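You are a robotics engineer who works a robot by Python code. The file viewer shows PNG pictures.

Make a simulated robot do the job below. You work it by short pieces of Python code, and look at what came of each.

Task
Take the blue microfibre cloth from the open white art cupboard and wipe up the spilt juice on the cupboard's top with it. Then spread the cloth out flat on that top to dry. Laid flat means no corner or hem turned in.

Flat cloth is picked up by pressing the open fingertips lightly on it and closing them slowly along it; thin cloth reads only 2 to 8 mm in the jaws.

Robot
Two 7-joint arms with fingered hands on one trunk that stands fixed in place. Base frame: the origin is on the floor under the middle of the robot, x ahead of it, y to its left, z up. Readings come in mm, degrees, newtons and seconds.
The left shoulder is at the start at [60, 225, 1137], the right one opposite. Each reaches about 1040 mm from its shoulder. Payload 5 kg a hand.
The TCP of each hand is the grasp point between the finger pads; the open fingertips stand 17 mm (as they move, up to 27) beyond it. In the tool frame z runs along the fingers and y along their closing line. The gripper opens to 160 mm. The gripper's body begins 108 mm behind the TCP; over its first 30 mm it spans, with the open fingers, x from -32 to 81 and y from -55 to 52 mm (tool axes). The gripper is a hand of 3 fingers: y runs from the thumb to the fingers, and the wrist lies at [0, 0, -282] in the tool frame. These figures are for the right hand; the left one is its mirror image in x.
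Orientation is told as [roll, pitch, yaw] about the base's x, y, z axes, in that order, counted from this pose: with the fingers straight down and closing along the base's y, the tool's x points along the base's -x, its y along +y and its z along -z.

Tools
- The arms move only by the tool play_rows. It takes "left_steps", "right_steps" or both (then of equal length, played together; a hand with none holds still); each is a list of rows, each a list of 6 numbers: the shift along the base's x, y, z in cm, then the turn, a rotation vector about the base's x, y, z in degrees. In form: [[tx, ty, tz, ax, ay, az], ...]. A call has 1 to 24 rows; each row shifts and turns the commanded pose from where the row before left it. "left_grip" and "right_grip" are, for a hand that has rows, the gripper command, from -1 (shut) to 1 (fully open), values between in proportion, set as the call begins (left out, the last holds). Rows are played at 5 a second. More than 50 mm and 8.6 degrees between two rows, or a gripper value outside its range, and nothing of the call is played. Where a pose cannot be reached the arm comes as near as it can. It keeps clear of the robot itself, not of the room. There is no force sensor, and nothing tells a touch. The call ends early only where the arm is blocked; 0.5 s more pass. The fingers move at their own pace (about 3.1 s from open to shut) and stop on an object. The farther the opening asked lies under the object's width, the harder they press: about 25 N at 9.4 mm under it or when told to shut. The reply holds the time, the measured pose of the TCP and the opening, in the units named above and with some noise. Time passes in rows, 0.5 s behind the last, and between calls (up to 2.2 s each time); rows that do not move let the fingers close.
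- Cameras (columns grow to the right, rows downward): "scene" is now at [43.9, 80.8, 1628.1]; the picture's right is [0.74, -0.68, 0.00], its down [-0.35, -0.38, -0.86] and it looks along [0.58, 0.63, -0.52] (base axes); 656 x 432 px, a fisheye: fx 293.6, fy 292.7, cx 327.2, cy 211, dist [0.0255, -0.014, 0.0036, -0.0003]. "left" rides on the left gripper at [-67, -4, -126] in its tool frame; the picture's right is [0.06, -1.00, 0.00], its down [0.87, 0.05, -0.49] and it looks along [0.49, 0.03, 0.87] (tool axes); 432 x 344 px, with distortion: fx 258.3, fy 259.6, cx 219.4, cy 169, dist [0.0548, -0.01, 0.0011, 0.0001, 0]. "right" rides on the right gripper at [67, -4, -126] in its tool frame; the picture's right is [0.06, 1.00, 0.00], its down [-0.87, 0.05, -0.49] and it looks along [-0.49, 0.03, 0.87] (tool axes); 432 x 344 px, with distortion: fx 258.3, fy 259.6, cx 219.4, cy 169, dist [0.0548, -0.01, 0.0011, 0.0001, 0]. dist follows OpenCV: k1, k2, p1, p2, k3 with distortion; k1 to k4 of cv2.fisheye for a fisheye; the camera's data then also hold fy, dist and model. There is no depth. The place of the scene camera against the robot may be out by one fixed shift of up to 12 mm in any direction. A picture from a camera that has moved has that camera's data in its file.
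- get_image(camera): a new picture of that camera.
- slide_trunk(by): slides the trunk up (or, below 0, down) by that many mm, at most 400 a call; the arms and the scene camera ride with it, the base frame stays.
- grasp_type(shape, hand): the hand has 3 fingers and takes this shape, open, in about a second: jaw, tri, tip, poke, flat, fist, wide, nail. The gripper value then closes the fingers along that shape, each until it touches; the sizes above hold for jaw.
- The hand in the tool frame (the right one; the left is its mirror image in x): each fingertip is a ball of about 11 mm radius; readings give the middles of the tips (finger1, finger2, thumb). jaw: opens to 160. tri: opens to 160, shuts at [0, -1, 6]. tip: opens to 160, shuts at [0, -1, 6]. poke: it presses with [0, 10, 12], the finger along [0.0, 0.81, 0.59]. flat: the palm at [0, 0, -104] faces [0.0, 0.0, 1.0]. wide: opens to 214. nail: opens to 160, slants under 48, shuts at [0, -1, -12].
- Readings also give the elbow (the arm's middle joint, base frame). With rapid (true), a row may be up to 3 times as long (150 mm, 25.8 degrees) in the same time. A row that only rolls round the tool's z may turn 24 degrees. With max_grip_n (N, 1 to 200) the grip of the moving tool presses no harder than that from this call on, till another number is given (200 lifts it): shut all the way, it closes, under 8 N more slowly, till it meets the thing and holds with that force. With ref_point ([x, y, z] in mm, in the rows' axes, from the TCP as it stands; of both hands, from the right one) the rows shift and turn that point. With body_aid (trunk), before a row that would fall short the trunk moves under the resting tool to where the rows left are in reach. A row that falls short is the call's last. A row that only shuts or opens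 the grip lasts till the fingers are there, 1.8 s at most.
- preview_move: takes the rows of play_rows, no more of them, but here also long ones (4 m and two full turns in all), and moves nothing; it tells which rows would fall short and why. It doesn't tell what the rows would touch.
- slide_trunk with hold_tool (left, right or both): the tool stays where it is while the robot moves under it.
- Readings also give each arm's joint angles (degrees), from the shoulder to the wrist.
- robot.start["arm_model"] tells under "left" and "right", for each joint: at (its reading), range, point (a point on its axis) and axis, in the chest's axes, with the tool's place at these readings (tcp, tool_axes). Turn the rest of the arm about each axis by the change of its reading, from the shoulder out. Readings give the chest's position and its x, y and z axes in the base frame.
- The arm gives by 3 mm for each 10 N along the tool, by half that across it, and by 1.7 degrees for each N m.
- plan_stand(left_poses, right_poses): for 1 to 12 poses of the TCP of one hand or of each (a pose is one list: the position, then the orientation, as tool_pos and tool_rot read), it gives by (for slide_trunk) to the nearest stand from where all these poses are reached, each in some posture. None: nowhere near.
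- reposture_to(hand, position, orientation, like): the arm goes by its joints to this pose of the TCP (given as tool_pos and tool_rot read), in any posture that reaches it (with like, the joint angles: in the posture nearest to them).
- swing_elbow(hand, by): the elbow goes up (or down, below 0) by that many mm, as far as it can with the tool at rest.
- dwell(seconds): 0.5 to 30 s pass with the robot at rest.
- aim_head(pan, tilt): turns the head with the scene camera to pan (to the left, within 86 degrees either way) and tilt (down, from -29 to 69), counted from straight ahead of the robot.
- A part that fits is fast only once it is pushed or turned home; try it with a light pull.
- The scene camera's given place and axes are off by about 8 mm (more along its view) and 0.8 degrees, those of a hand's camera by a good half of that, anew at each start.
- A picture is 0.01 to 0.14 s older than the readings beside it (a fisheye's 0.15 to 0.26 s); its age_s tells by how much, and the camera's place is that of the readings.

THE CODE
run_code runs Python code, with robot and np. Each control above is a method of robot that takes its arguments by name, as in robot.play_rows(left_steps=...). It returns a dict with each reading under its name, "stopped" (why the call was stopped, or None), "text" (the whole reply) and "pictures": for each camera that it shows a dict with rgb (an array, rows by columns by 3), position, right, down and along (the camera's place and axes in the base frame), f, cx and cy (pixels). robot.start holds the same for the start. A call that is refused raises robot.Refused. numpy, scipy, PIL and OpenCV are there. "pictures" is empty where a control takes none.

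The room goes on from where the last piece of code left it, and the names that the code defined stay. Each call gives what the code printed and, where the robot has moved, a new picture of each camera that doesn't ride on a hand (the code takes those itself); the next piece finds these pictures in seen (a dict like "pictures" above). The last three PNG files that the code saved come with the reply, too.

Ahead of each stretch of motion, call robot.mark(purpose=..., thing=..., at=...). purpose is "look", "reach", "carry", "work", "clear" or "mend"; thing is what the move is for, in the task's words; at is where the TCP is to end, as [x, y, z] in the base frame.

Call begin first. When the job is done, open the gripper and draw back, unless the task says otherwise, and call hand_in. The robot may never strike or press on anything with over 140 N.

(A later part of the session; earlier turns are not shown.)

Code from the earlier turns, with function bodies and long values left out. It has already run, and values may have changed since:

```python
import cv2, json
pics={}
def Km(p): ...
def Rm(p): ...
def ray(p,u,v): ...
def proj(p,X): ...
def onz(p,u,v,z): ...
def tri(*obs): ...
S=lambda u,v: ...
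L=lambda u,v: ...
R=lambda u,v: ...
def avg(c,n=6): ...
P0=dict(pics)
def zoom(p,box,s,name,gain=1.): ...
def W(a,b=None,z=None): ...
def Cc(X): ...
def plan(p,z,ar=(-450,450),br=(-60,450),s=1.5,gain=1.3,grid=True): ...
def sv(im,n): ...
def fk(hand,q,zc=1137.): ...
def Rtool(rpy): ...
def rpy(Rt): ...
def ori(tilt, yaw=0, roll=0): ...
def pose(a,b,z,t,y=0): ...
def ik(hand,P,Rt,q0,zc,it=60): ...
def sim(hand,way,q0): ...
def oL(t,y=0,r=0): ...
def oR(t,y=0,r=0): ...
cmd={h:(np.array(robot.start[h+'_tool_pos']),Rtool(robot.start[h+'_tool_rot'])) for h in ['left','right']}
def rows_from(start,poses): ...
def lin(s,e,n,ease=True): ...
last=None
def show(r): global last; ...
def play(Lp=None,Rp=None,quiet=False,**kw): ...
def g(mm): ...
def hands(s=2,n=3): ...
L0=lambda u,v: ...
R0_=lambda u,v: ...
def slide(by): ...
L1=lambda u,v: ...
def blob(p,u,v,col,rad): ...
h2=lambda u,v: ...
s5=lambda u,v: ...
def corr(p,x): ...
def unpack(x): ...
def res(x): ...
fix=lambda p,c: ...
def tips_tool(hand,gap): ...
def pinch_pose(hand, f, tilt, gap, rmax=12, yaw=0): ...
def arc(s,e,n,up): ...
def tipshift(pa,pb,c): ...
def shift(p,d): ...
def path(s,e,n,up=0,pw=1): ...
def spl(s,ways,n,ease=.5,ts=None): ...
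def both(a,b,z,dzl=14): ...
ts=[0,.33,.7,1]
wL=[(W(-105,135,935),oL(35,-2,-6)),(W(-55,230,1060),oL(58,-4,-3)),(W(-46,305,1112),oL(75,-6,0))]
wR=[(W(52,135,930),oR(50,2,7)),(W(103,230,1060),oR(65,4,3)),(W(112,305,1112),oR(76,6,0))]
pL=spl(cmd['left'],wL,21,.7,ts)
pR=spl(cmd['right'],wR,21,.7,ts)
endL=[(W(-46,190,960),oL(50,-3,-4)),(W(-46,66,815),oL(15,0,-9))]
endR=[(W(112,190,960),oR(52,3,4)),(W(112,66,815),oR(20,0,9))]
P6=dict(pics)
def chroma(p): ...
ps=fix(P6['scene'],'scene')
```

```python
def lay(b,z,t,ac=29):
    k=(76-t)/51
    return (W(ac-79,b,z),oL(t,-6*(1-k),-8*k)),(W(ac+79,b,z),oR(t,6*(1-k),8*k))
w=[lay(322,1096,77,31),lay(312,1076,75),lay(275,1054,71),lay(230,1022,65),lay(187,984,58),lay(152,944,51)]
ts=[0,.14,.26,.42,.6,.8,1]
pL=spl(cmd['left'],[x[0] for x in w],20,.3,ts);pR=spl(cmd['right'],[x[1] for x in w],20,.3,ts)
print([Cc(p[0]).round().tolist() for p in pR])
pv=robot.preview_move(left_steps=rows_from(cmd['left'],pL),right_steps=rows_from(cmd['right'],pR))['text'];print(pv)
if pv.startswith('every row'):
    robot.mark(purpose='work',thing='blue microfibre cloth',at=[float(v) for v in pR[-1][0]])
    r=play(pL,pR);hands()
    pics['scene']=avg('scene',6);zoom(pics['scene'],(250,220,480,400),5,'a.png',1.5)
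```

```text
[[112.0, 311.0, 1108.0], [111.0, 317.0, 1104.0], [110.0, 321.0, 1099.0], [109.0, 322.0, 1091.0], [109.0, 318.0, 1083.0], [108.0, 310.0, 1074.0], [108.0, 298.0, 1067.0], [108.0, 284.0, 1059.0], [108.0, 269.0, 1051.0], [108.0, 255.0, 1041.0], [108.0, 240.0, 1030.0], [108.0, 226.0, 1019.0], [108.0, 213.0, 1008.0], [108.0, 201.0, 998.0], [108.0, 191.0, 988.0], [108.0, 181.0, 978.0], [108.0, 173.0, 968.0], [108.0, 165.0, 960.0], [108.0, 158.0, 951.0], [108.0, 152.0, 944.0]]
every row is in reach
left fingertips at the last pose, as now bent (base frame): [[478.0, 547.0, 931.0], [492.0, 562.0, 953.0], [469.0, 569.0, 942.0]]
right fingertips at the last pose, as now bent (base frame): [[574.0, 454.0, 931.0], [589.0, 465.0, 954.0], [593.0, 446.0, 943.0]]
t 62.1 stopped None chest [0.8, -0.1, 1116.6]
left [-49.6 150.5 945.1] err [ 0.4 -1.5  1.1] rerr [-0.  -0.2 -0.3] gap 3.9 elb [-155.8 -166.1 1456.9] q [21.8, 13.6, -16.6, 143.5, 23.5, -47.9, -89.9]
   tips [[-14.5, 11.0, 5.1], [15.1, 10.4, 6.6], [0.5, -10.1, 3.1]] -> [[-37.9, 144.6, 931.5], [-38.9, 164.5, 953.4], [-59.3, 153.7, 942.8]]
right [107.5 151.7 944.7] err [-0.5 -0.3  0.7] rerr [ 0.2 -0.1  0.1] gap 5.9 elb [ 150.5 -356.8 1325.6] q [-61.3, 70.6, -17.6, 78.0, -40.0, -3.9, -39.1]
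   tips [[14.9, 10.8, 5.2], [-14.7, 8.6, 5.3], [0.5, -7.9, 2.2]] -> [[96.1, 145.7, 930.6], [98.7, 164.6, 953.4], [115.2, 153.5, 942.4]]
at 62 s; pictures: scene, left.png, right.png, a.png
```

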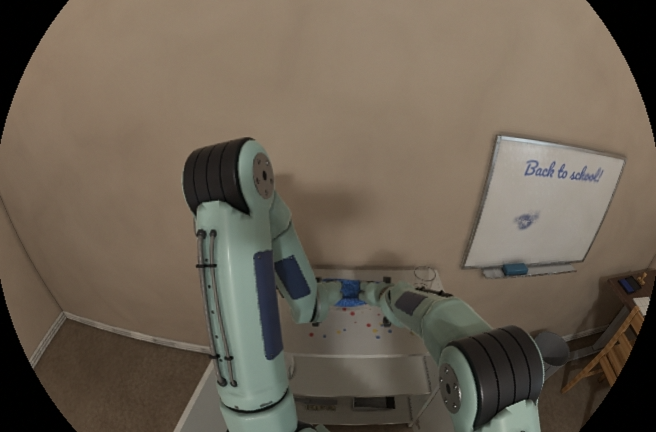

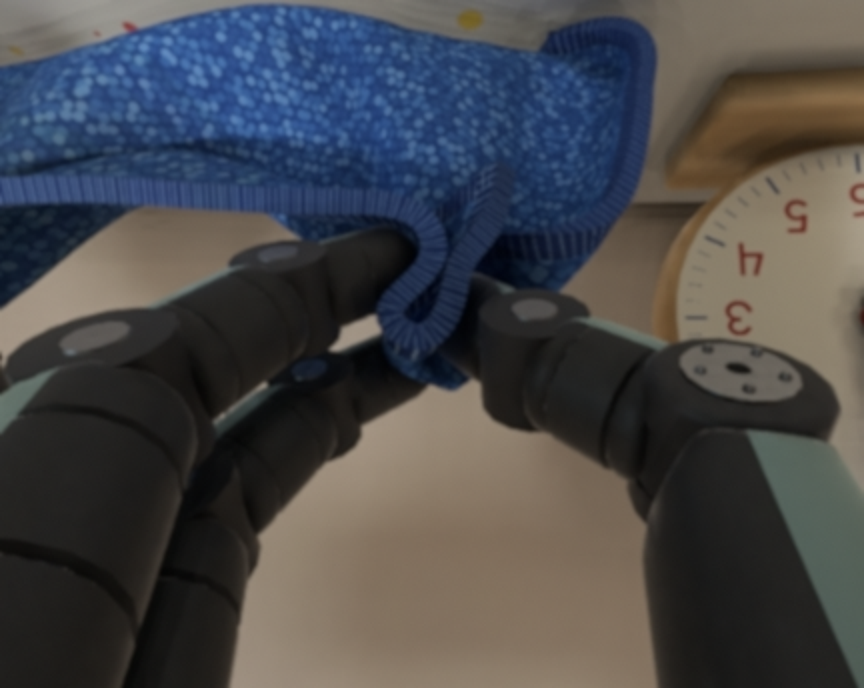

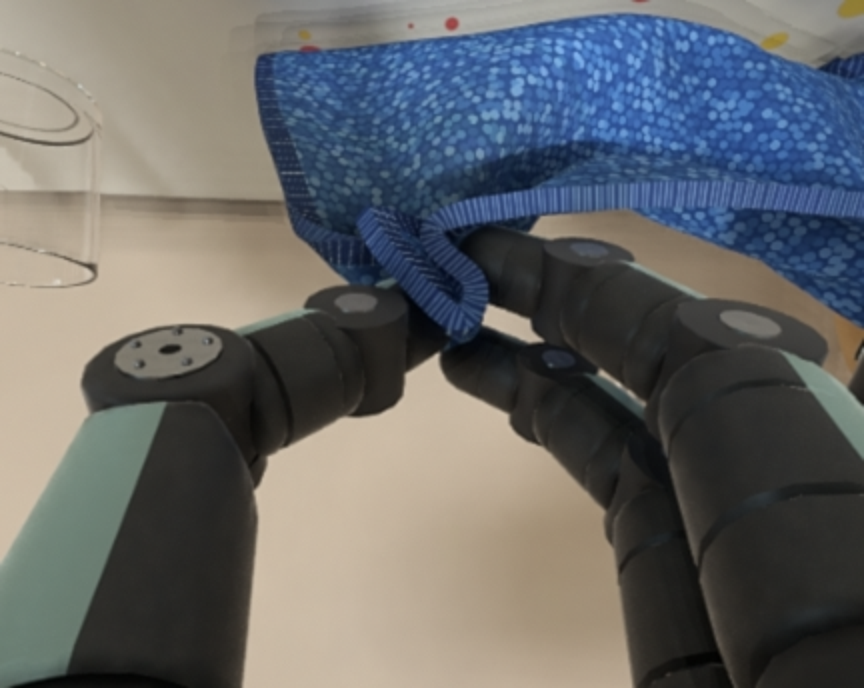

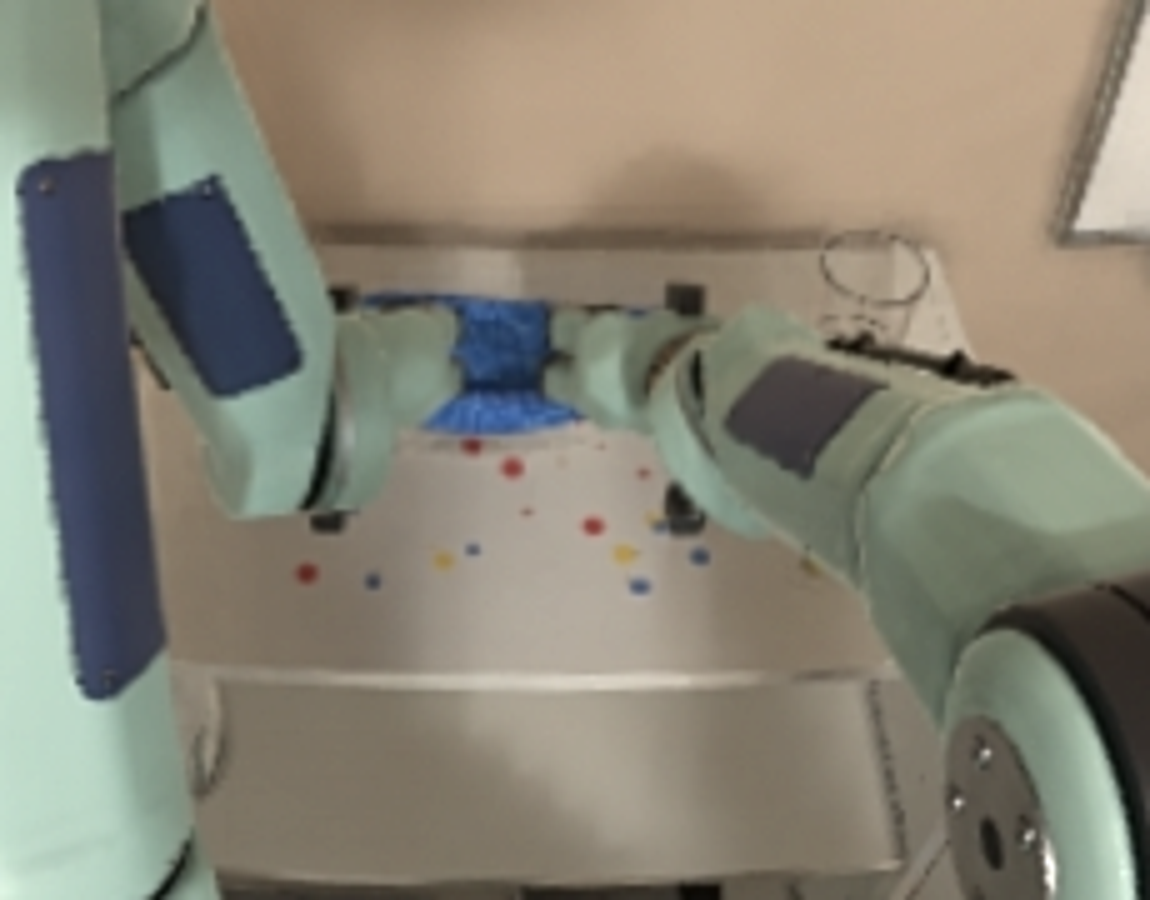

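```python
P7=dict(pics)
pl,pr,ps=fix(P7['left'],'left'),fix(P7['right'],'right'),fix(P7['scene'],'scene')
for uv in [(548,35),(560,30),(610,17),(645,30),(280,5)]: print('L',uv,Cc(onz(pl,*h2(*uv),800)),Cc(onz(pl,*h2(*uv),815)))
for uv in [(822,66),(860,57),(258,58),(640,15)]: print('R',uv,Cc(onz(pr,*h2(*uv),800)),Cc(onz(pr,*h2(*uv),815)))
X,e=tri((pl,*h2(548,38)),(pr,*h2(822,68)));print(Cc(X),e)
for u,v in [(365,297),(440,294),(500,298),(545,303),(640,313),(500,430)]:
    print(Cc(onz(ps,250+(u+.5)/5-.5,220+(v+.5)/5-.5,803)))
zoom(P7['left'],(200,0,380,160),6,'a.png',1.8);zoom(P7['right'],(300,0,432,120),7,'b.png',1.4);zoom(P7['scene'],(300,265,410,325),10,'c.png',1.6)
```

```text
L (548, 35) [-88.8 230.5 800. ] [-86.7 212.2 815. ]
L (560, 30) [-93.6 228.  800. ] [-91.1 209.9 815. ]
L (610, 17) [-113.3  222.5  800. ] [-109.  205.  815.]
L (645, 30) [-129.7  231.   800. ] [-124.   212.7  815. ]
L (280, 5) [ 23.3 207.5 800. ] [ 15.6 191.2 815. ]
R (822, 66) [-90.1 232.7 800. ] [-71.7 213.6 815. ]
R (860, 57) [-103.4  226.2  800. ] [-83.8 207.6 815. ]
R (258, 58) [184.7 242.1 800. ] [179.3 222.2 815. ]
R (640, 15) [ 15.5 205.1 800. ] [ 24.7 188.4 815. ]
[-88.8 231.1 801.6] [0.5 0.5]
[-61.3 335.3 803. ]
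[ -3.2 340.5 803. ]
[ 43.4 337.  803. ]
[ 78.1 331.9 803. ]
[151.3 321.1 803. ]
[ 39.7 201.4 803. ]
at 62 s; pictures: a.png, b.png, c.png
```

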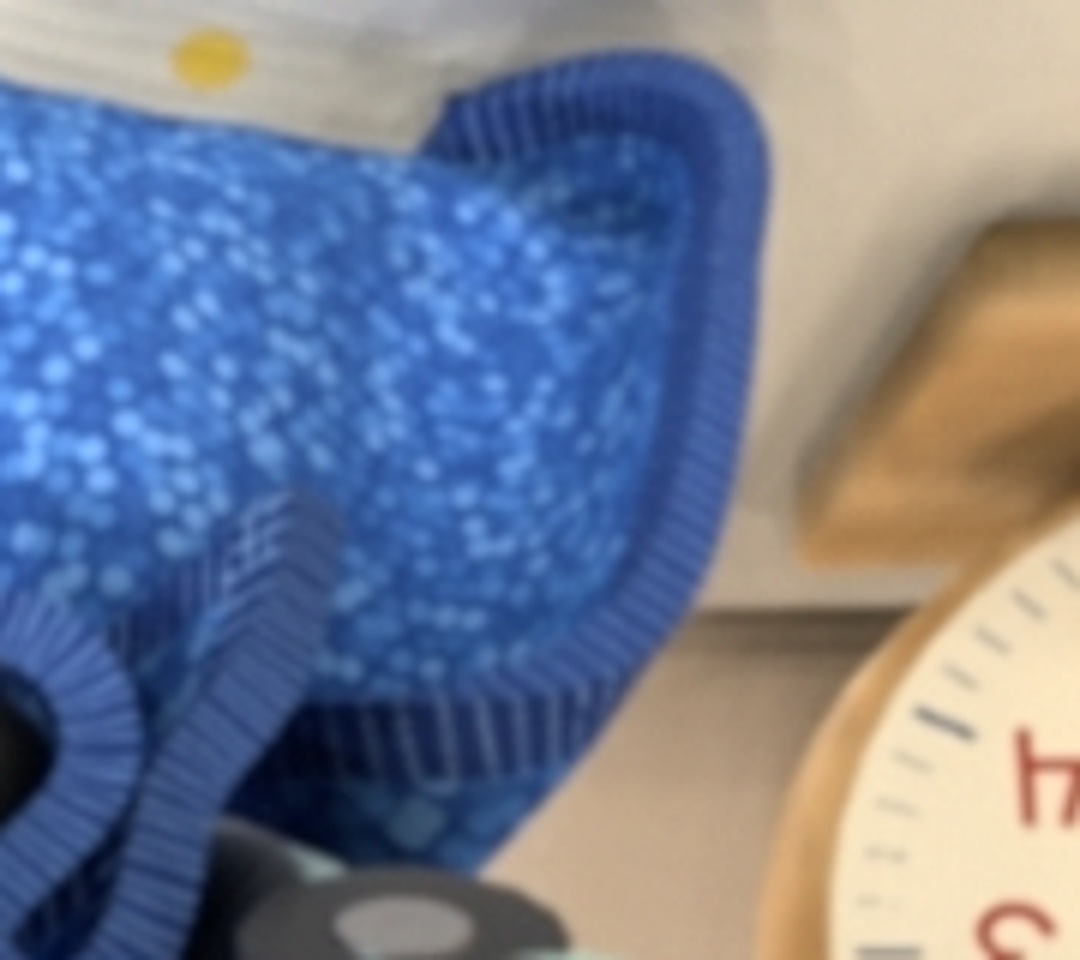

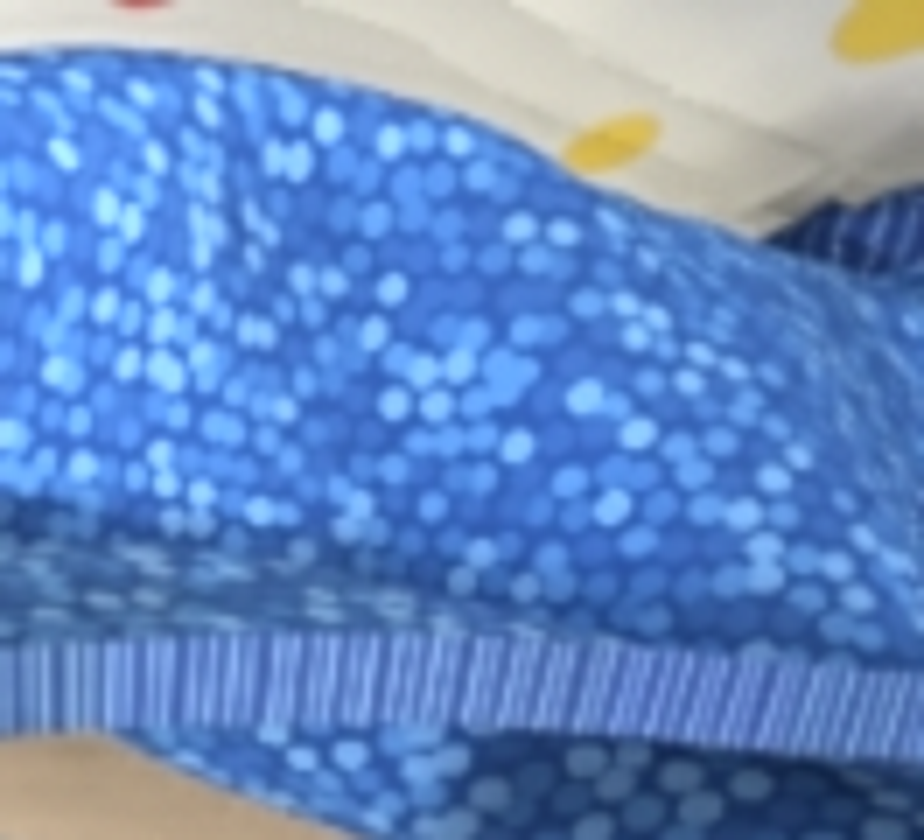

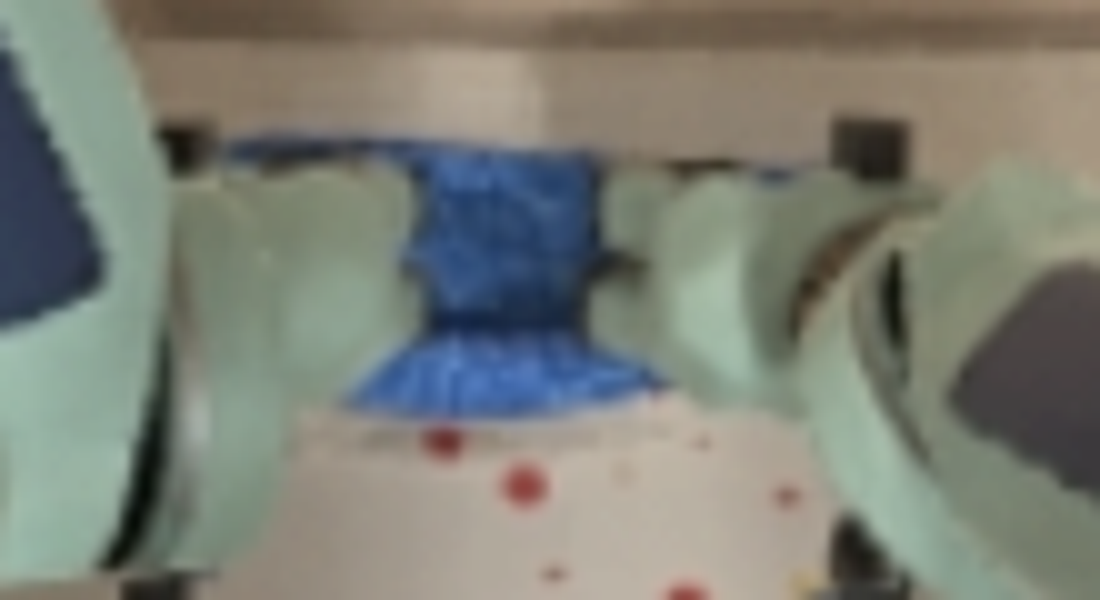

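```python
def lay2(bl,br,z,tl,tr,ac,k):
    return (W(ac-80,bl,z),oL(tl,-3*(1-k),-4-3*k)),(W(ac+80,br,z),oR(tr,3*(1-k),4+3*k))
w=[lay2(108,104,898,35,37,34,.4),lay2(76,70,858,24,27,38,.75),lay2(58,50,828,18,20,40,1)]
ts=[0,.38,.72,1]
pL=spl(cmd['left'],[x[0] for x in w],12,.4,ts);pR=spl(cmd['right'],[x[1] for x in w],12,.4,ts)
pv=robot.preview_move(left_steps=rows_from(cmd['left'],pL),right_steps=rows_from(cmd['right'],pR))['text'];print(pv)
if pv.startswith('every row'):
    robot.mark(purpose='work',thing='blue microfibre cloth',at=[float(v) for v in pR[-1][0]])
    r=play(pL,pR);hands()
    pics['scene']=avg('scene',6);sv(plan(fix(pics['scene'],'scene'),802,ar=(-250,350),br=(-60,440),s=2,gain=1.5),'a.png')
```

```text
every row is in reach
left fingertips at the last pose, as now bent (base frame): [[415.0, 469.0, 821.0], [434.0, 491.0, 829.0], [409.0, 494.0, 825.0]]
right fingertips at the last pose, as now bent (base frame): [[506.0, 368.0, 820.0], [528.0, 386.0, 830.0], [529.0, 364.0, 826.0]]
t 65.4 stopped None chest [0.4, 0.2, 1116.6]
left [-37.6  58.3 829. ] err [2.4 0.3 1. ] rerr [ 0.  -0.  -0.1] gap 3.9 elb [-131.3 -125.5 1429.7] q [21.3, 20.7, -19.5, 137.1, 24.3, -10.1, -104.4]
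   tips [[-14.5, 11.0, 5.1], [15.1, 10.4, 6.6], [0.5, -10.1, 3.1]] -> [[-25.6, 46.1, 821.1], [-27.1, 74.7, 828.7], [-47.3, 59.8, 825.0]]
right [119.3  50.3 828.9] err [-0.7  0.3  0.9] rerr [-0.   0.1 -0. ] gap 5.3 elb [ 256.4 -332.5 1276.3] q [-41.1, 74.2, 11.8, 72.7, -45.8, 37.5, -70.9]
   tips [[14.9, 10.8, 5.2], [-14.7, 8.6, 5.3], [0.5, -7.9, 2.2]] -> [[107.4, 38.1, 820.3], [110.8, 65.9, 830.0], [126.9, 50.6, 825.7]]
at 65 s; pictures: scene, left.png, right.png, a.png
```

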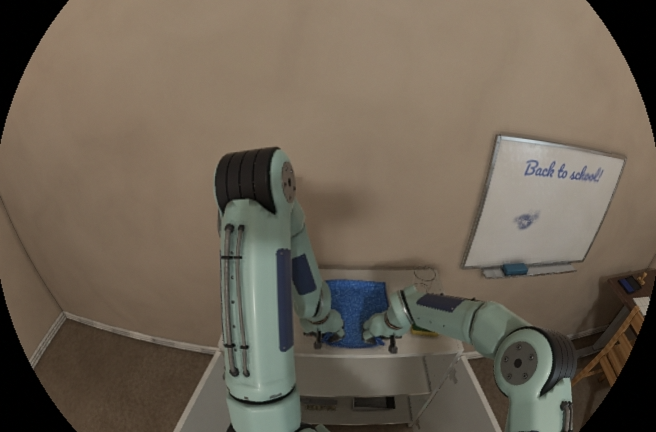

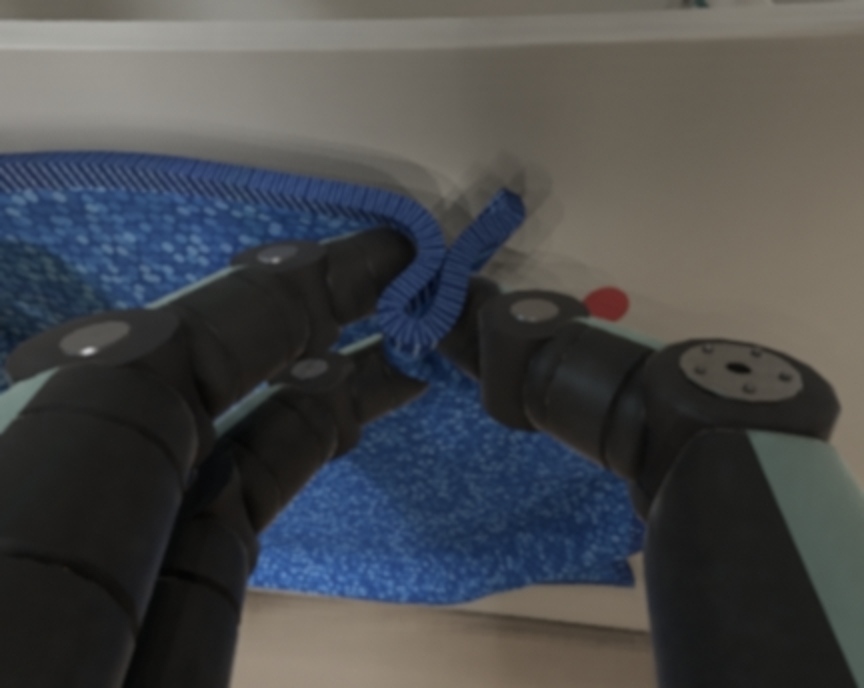

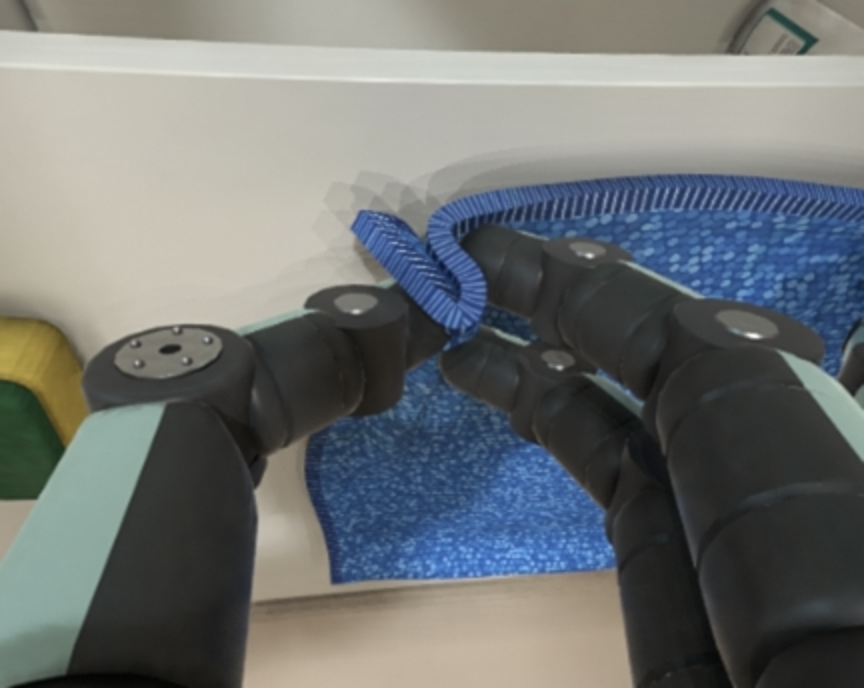

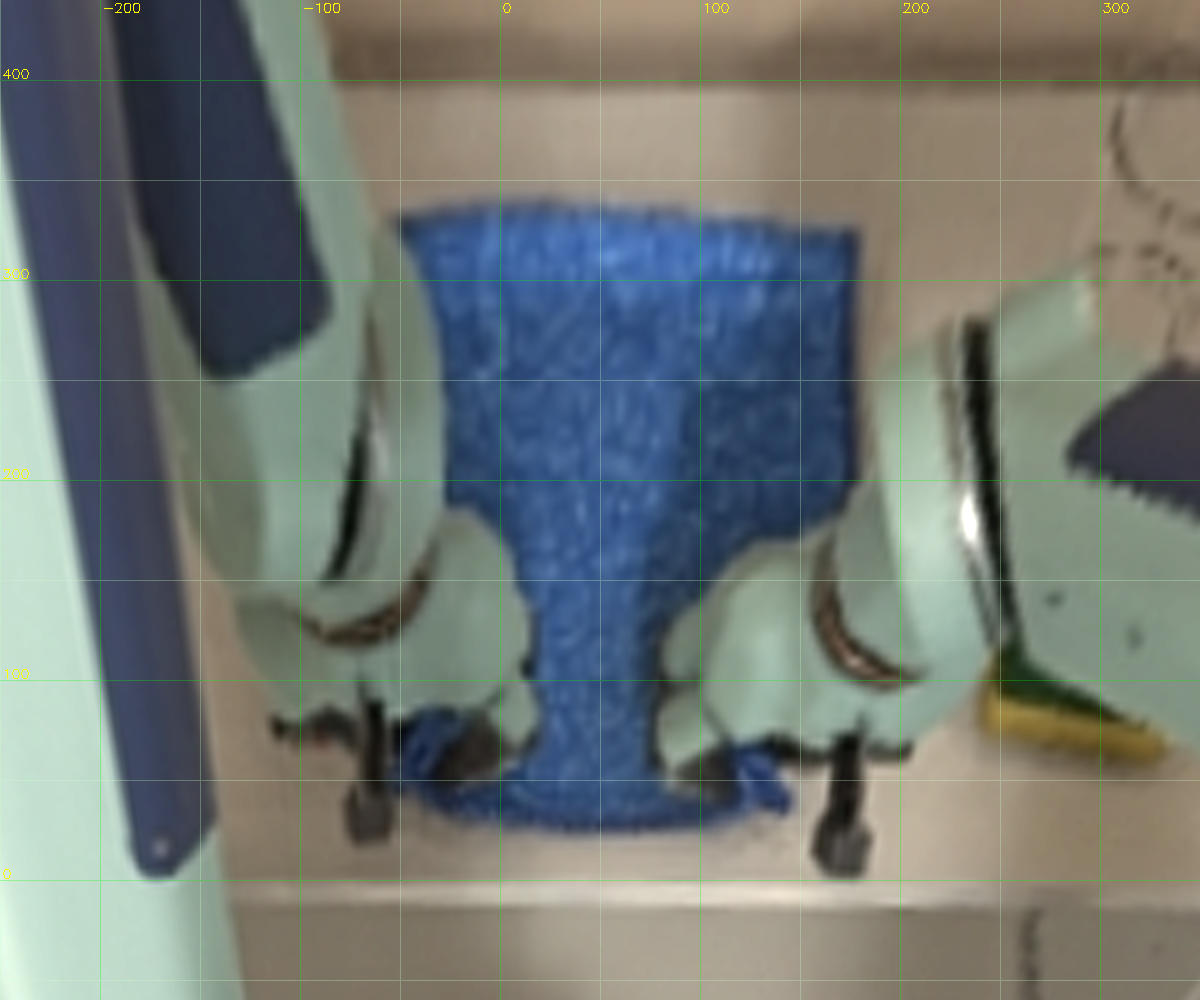

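```python
P8=dict(pics)
sv(np.hstack([plan(fix(P8['left'],'left'),802,ar=(-220,120),br=(-20,420),s=2,gain=1.7),plan(fix(P8['right'],'right'),802,ar=(0,300),br=(-20,420),s=2,gain=1.2)]),'a.png')
zoom(P8['left'],(110,190,350,325),5,'b.png',1.9)
zoom(P8['right'],(130,180,330,305),5,'c.png',1.3)
```

```text
at 65 s; pictures: a.png, b.png, c.png
```

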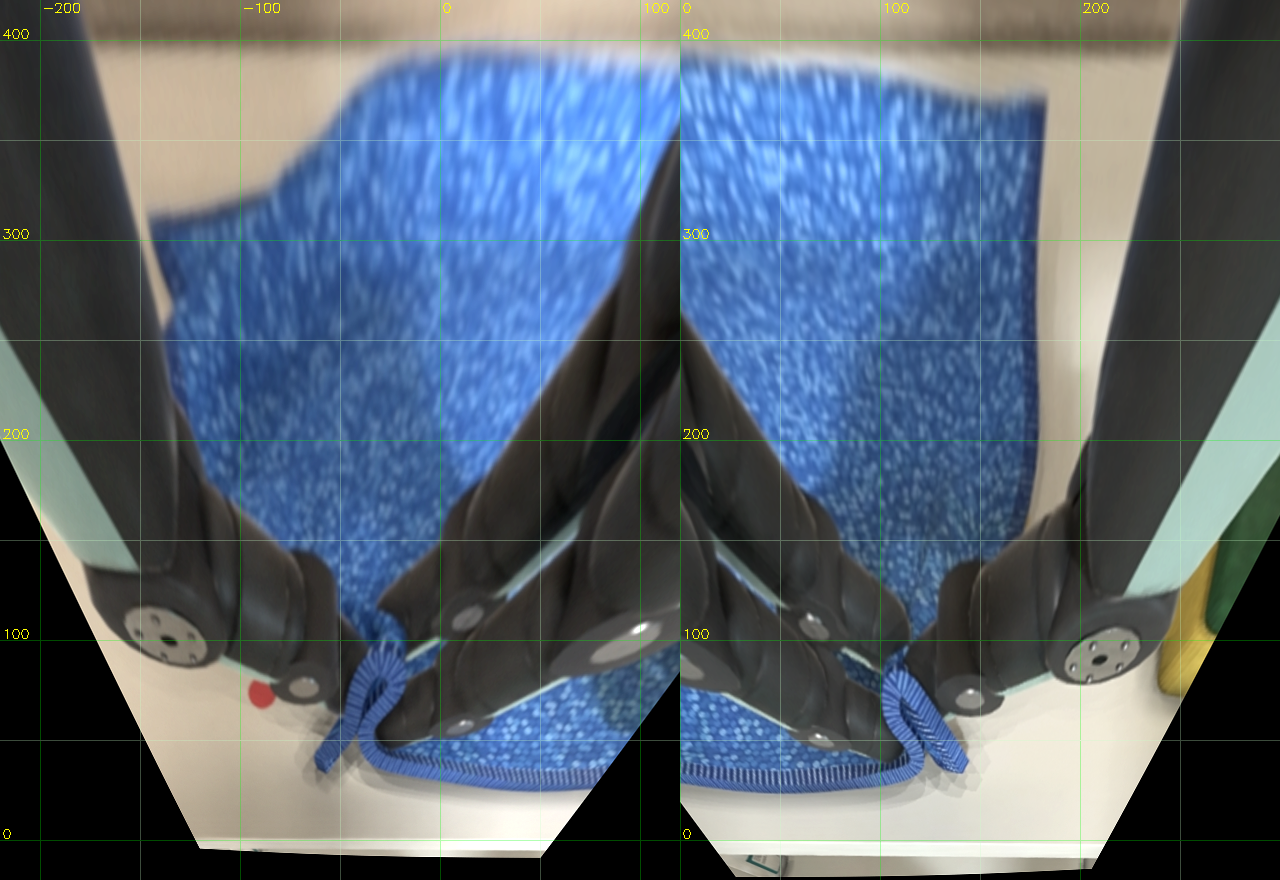

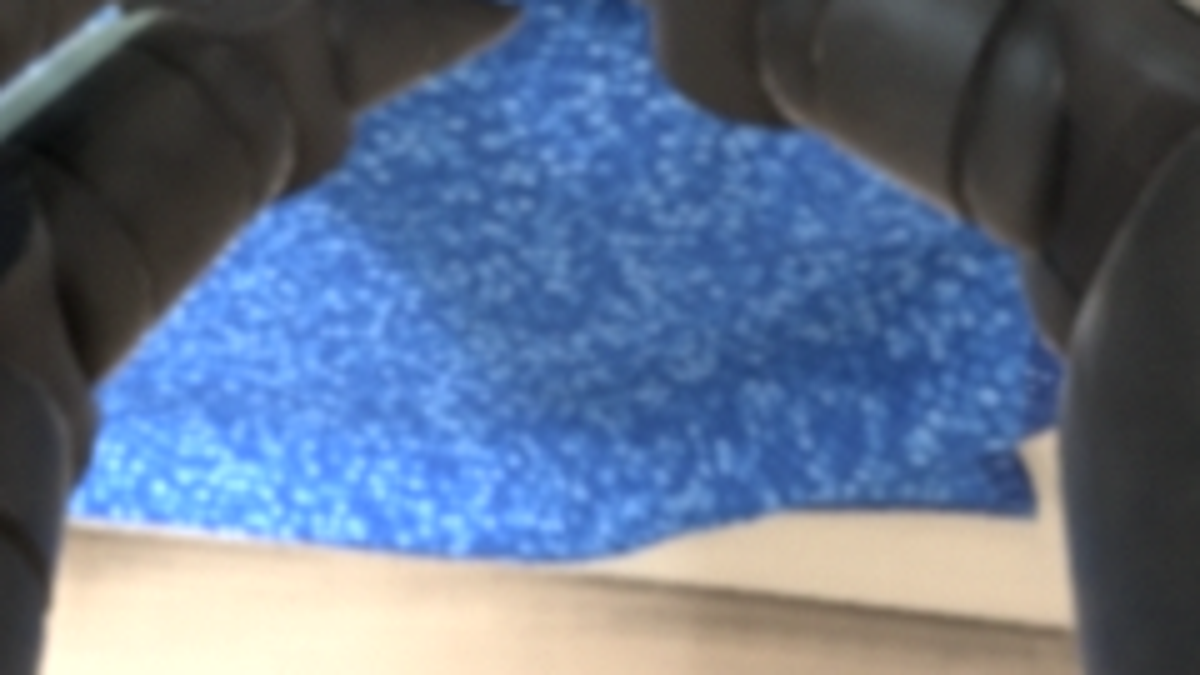

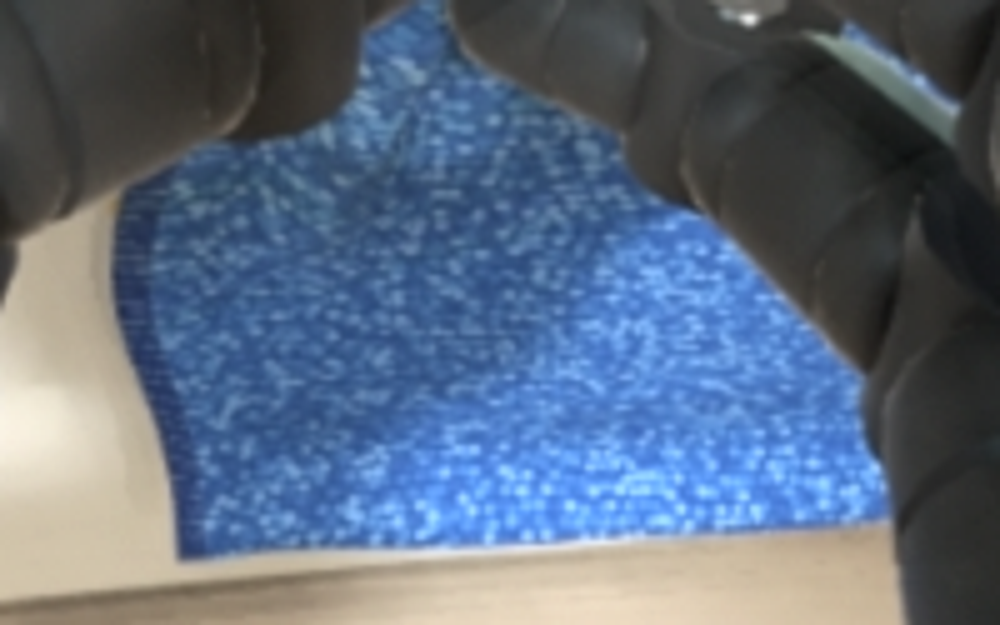

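```python
eL,eR=lay2(30,28,824,18,20,30,1)
robot.mark(purpose='work',thing='blue microfibre cloth',at=[float(v) for v in eR[0]])
r=play(lin(cmd['left'],eL,5),lin(cmd['right'],eR,5))
def look3():
    for c in ['left','right','scene']: pics[c]=avg(c,5)
    sv(np.hstack([plan(fix(pics['left'],'left'),802,ar=(-220,120),br=(-40,420),s=2,gain=1.7),plan(fix(pics['right'],'right'),802,ar=(-20,300),br=(-40,420),s=2,gain=1.2)]),'a.png')
    sv(plan(fix(pics['scene'],'scene'),802,ar=(-250,350),br=(-60,440),s=1.6,gain=1.5),'b.png')
    sv(cv2.resize(np.hstack([np.clip(pics['left']['rgb']*1.5,0,255).astype(np.uint8),pics['right']['rgb']]),None,fx=1.8,fy=1.8,interpolation=cv2.INTER_CUBIC),'c.png')
look3()
```

```text
t 66.9 stopped None chest [0.6, 0.2, 1116.6]
left [-49.8  29.1 824.3] err [ 0.2 -0.9  0.3] rerr [ 0.1 -0.  -0.1] gap 3.9 elb [-148.8 -130.5 1431.4] q [26.0, 19.3, -15.8, 142.1, 21.6, -15.0, -101.0]
   tips [[-14.5, 11.0, 5.1], [15.1, 10.4, 6.6], [0.5, -10.1, 3.1]] -> [[-37.7, 16.9, 816.4], [-39.2, 45.5, 824.0], [-59.4, 30.6, 820.3]]
right [110.5  29.6 824.6] err [0.5 1.6 0.6] rerr [-0.   0.1 -0. ] gap 5.4 elb [ 251.2 -337.5 1293.5] q [-42.6, 72.0, 10.2, 78.8, -45.9, 33.2, -65.9]
   tips [[14.9, 10.8, 5.2], [-14.7, 8.6, 5.3], [0.5, -7.9, 2.2]] -> [[98.6, 17.4, 816.0], [102.0, 45.2, 825.7], [118.1, 29.9, 821.4]]
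at 67 s; pictures: scene, a.png, b.png, c.png
```

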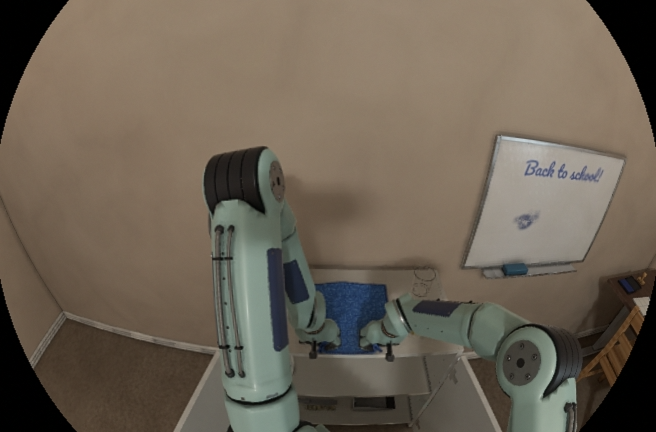

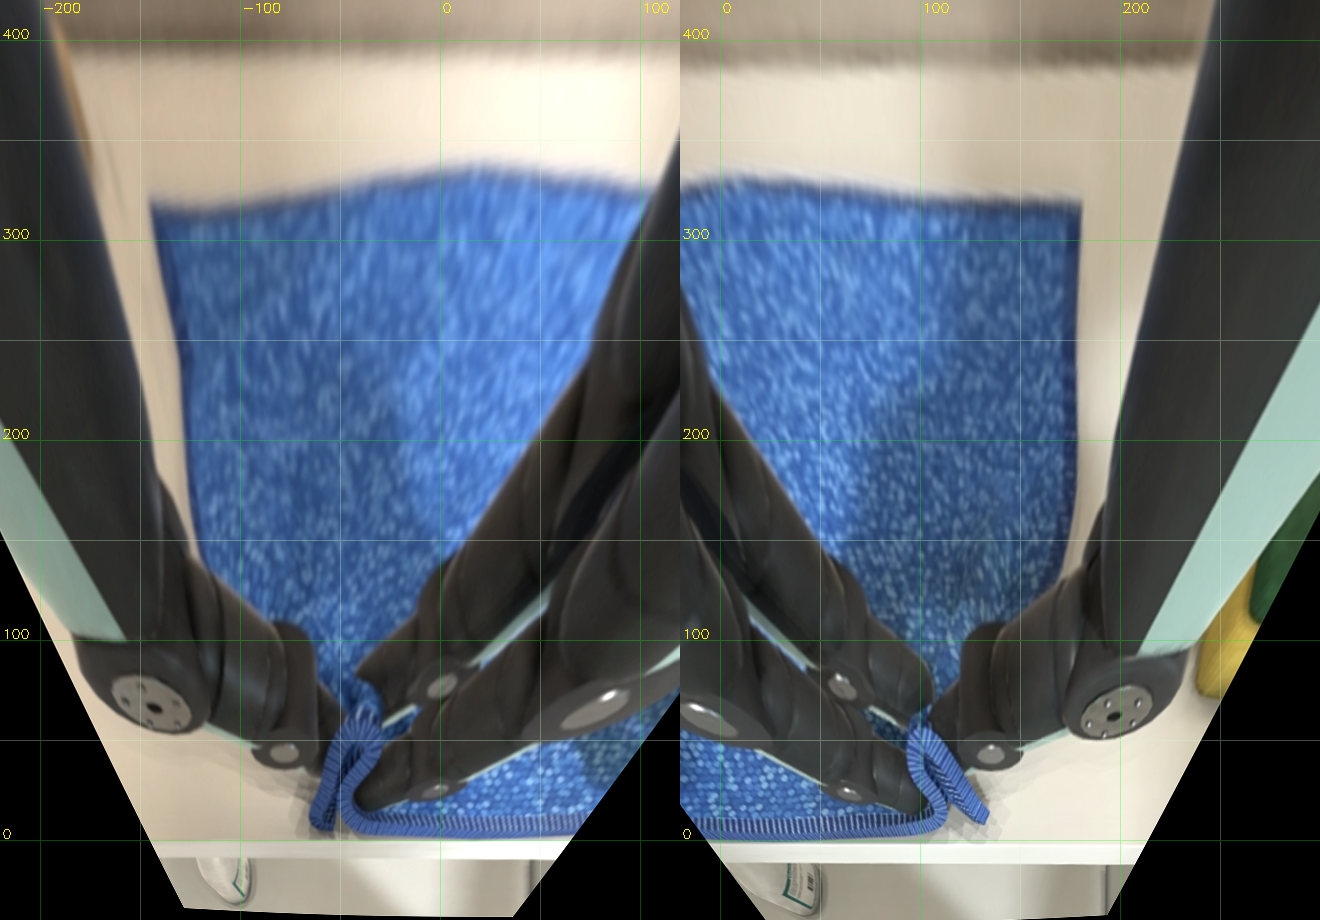

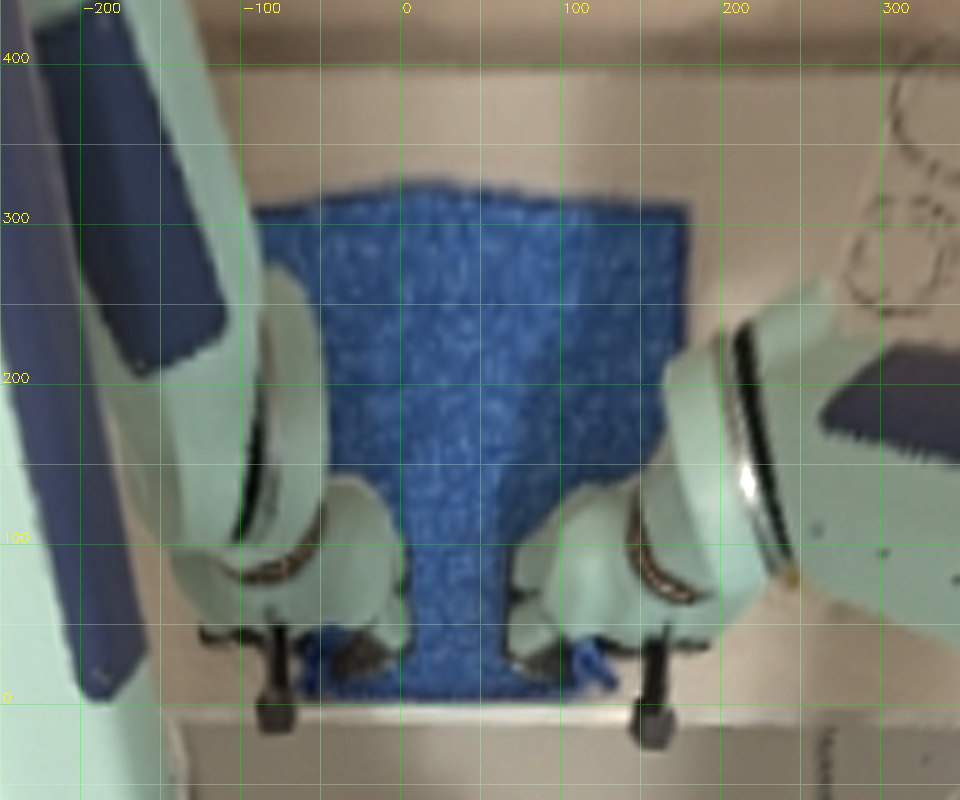

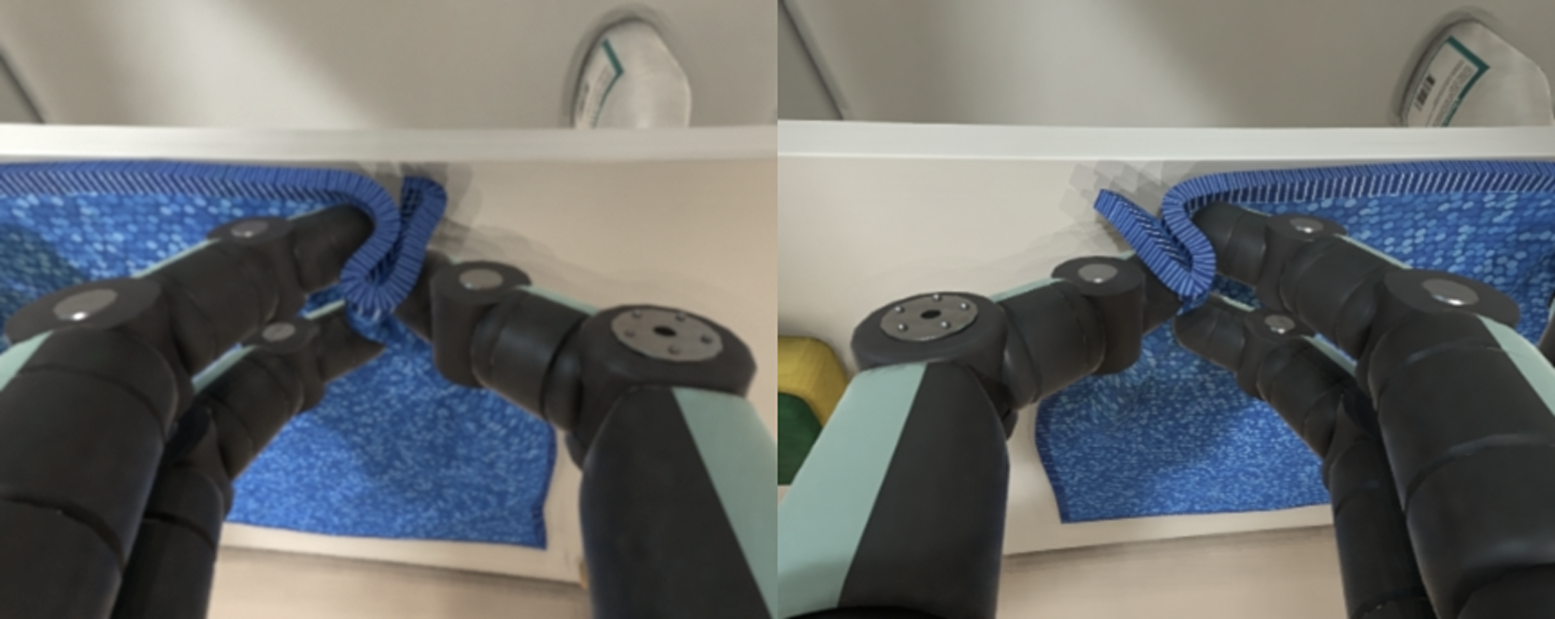

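```python
eL=(W(-47,61,826),oL(20,0,-4));eR=(W(104,60,824.5),oR(22,0,5))
robot.mark(purpose='work',thing='blue microfibre cloth',at=[float(v) for v in eR[0]])
r=play(lin(cmd['left'],eL,7),lin(cmd['right'],eR,7));look3()
```

```text
t 68.8 stopped None chest [0.5, 0.1, 1116.8]
left [-47.9  59.5 826.5] err [-0.9 -1.5  0.5] rerr [-0.1 -0.2 -0.2] gap 3.9 elb [-124.  -123.7 1429.1] q [18.5, 21.7, -21.9, 138.0, 29.6, -14.1, -107.5]
   tips [[-14.5, 11.0, 5.1], [15.1, 10.4, 6.6], [0.5, -10.1, 3.1]] -> [[-36.3, 47.6, 817.6], [-37.4, 75.9, 826.2], [-57.8, 61.1, 823.0]]
right [103.3  59.6 825.4] err [-0.7 -0.4  0.9] rerr [-0.1  0.2  0.1] gap 5.0 elb [ 234.1 -326.6 1274.2] q [-44.5, 75.4, 9.4, 72.0, -46.7, 35.1, -66.7]
   tips [[14.9, 10.8, 5.2], [-14.7, 8.6, 5.3], [0.5, -7.9, 2.2]] -> [[91.6, 47.7, 816.0], [94.7, 75.2, 826.7], [110.9, 59.9, 822.5]]
at 69 s; pictures: scene, a.png, b.png, c.png
```

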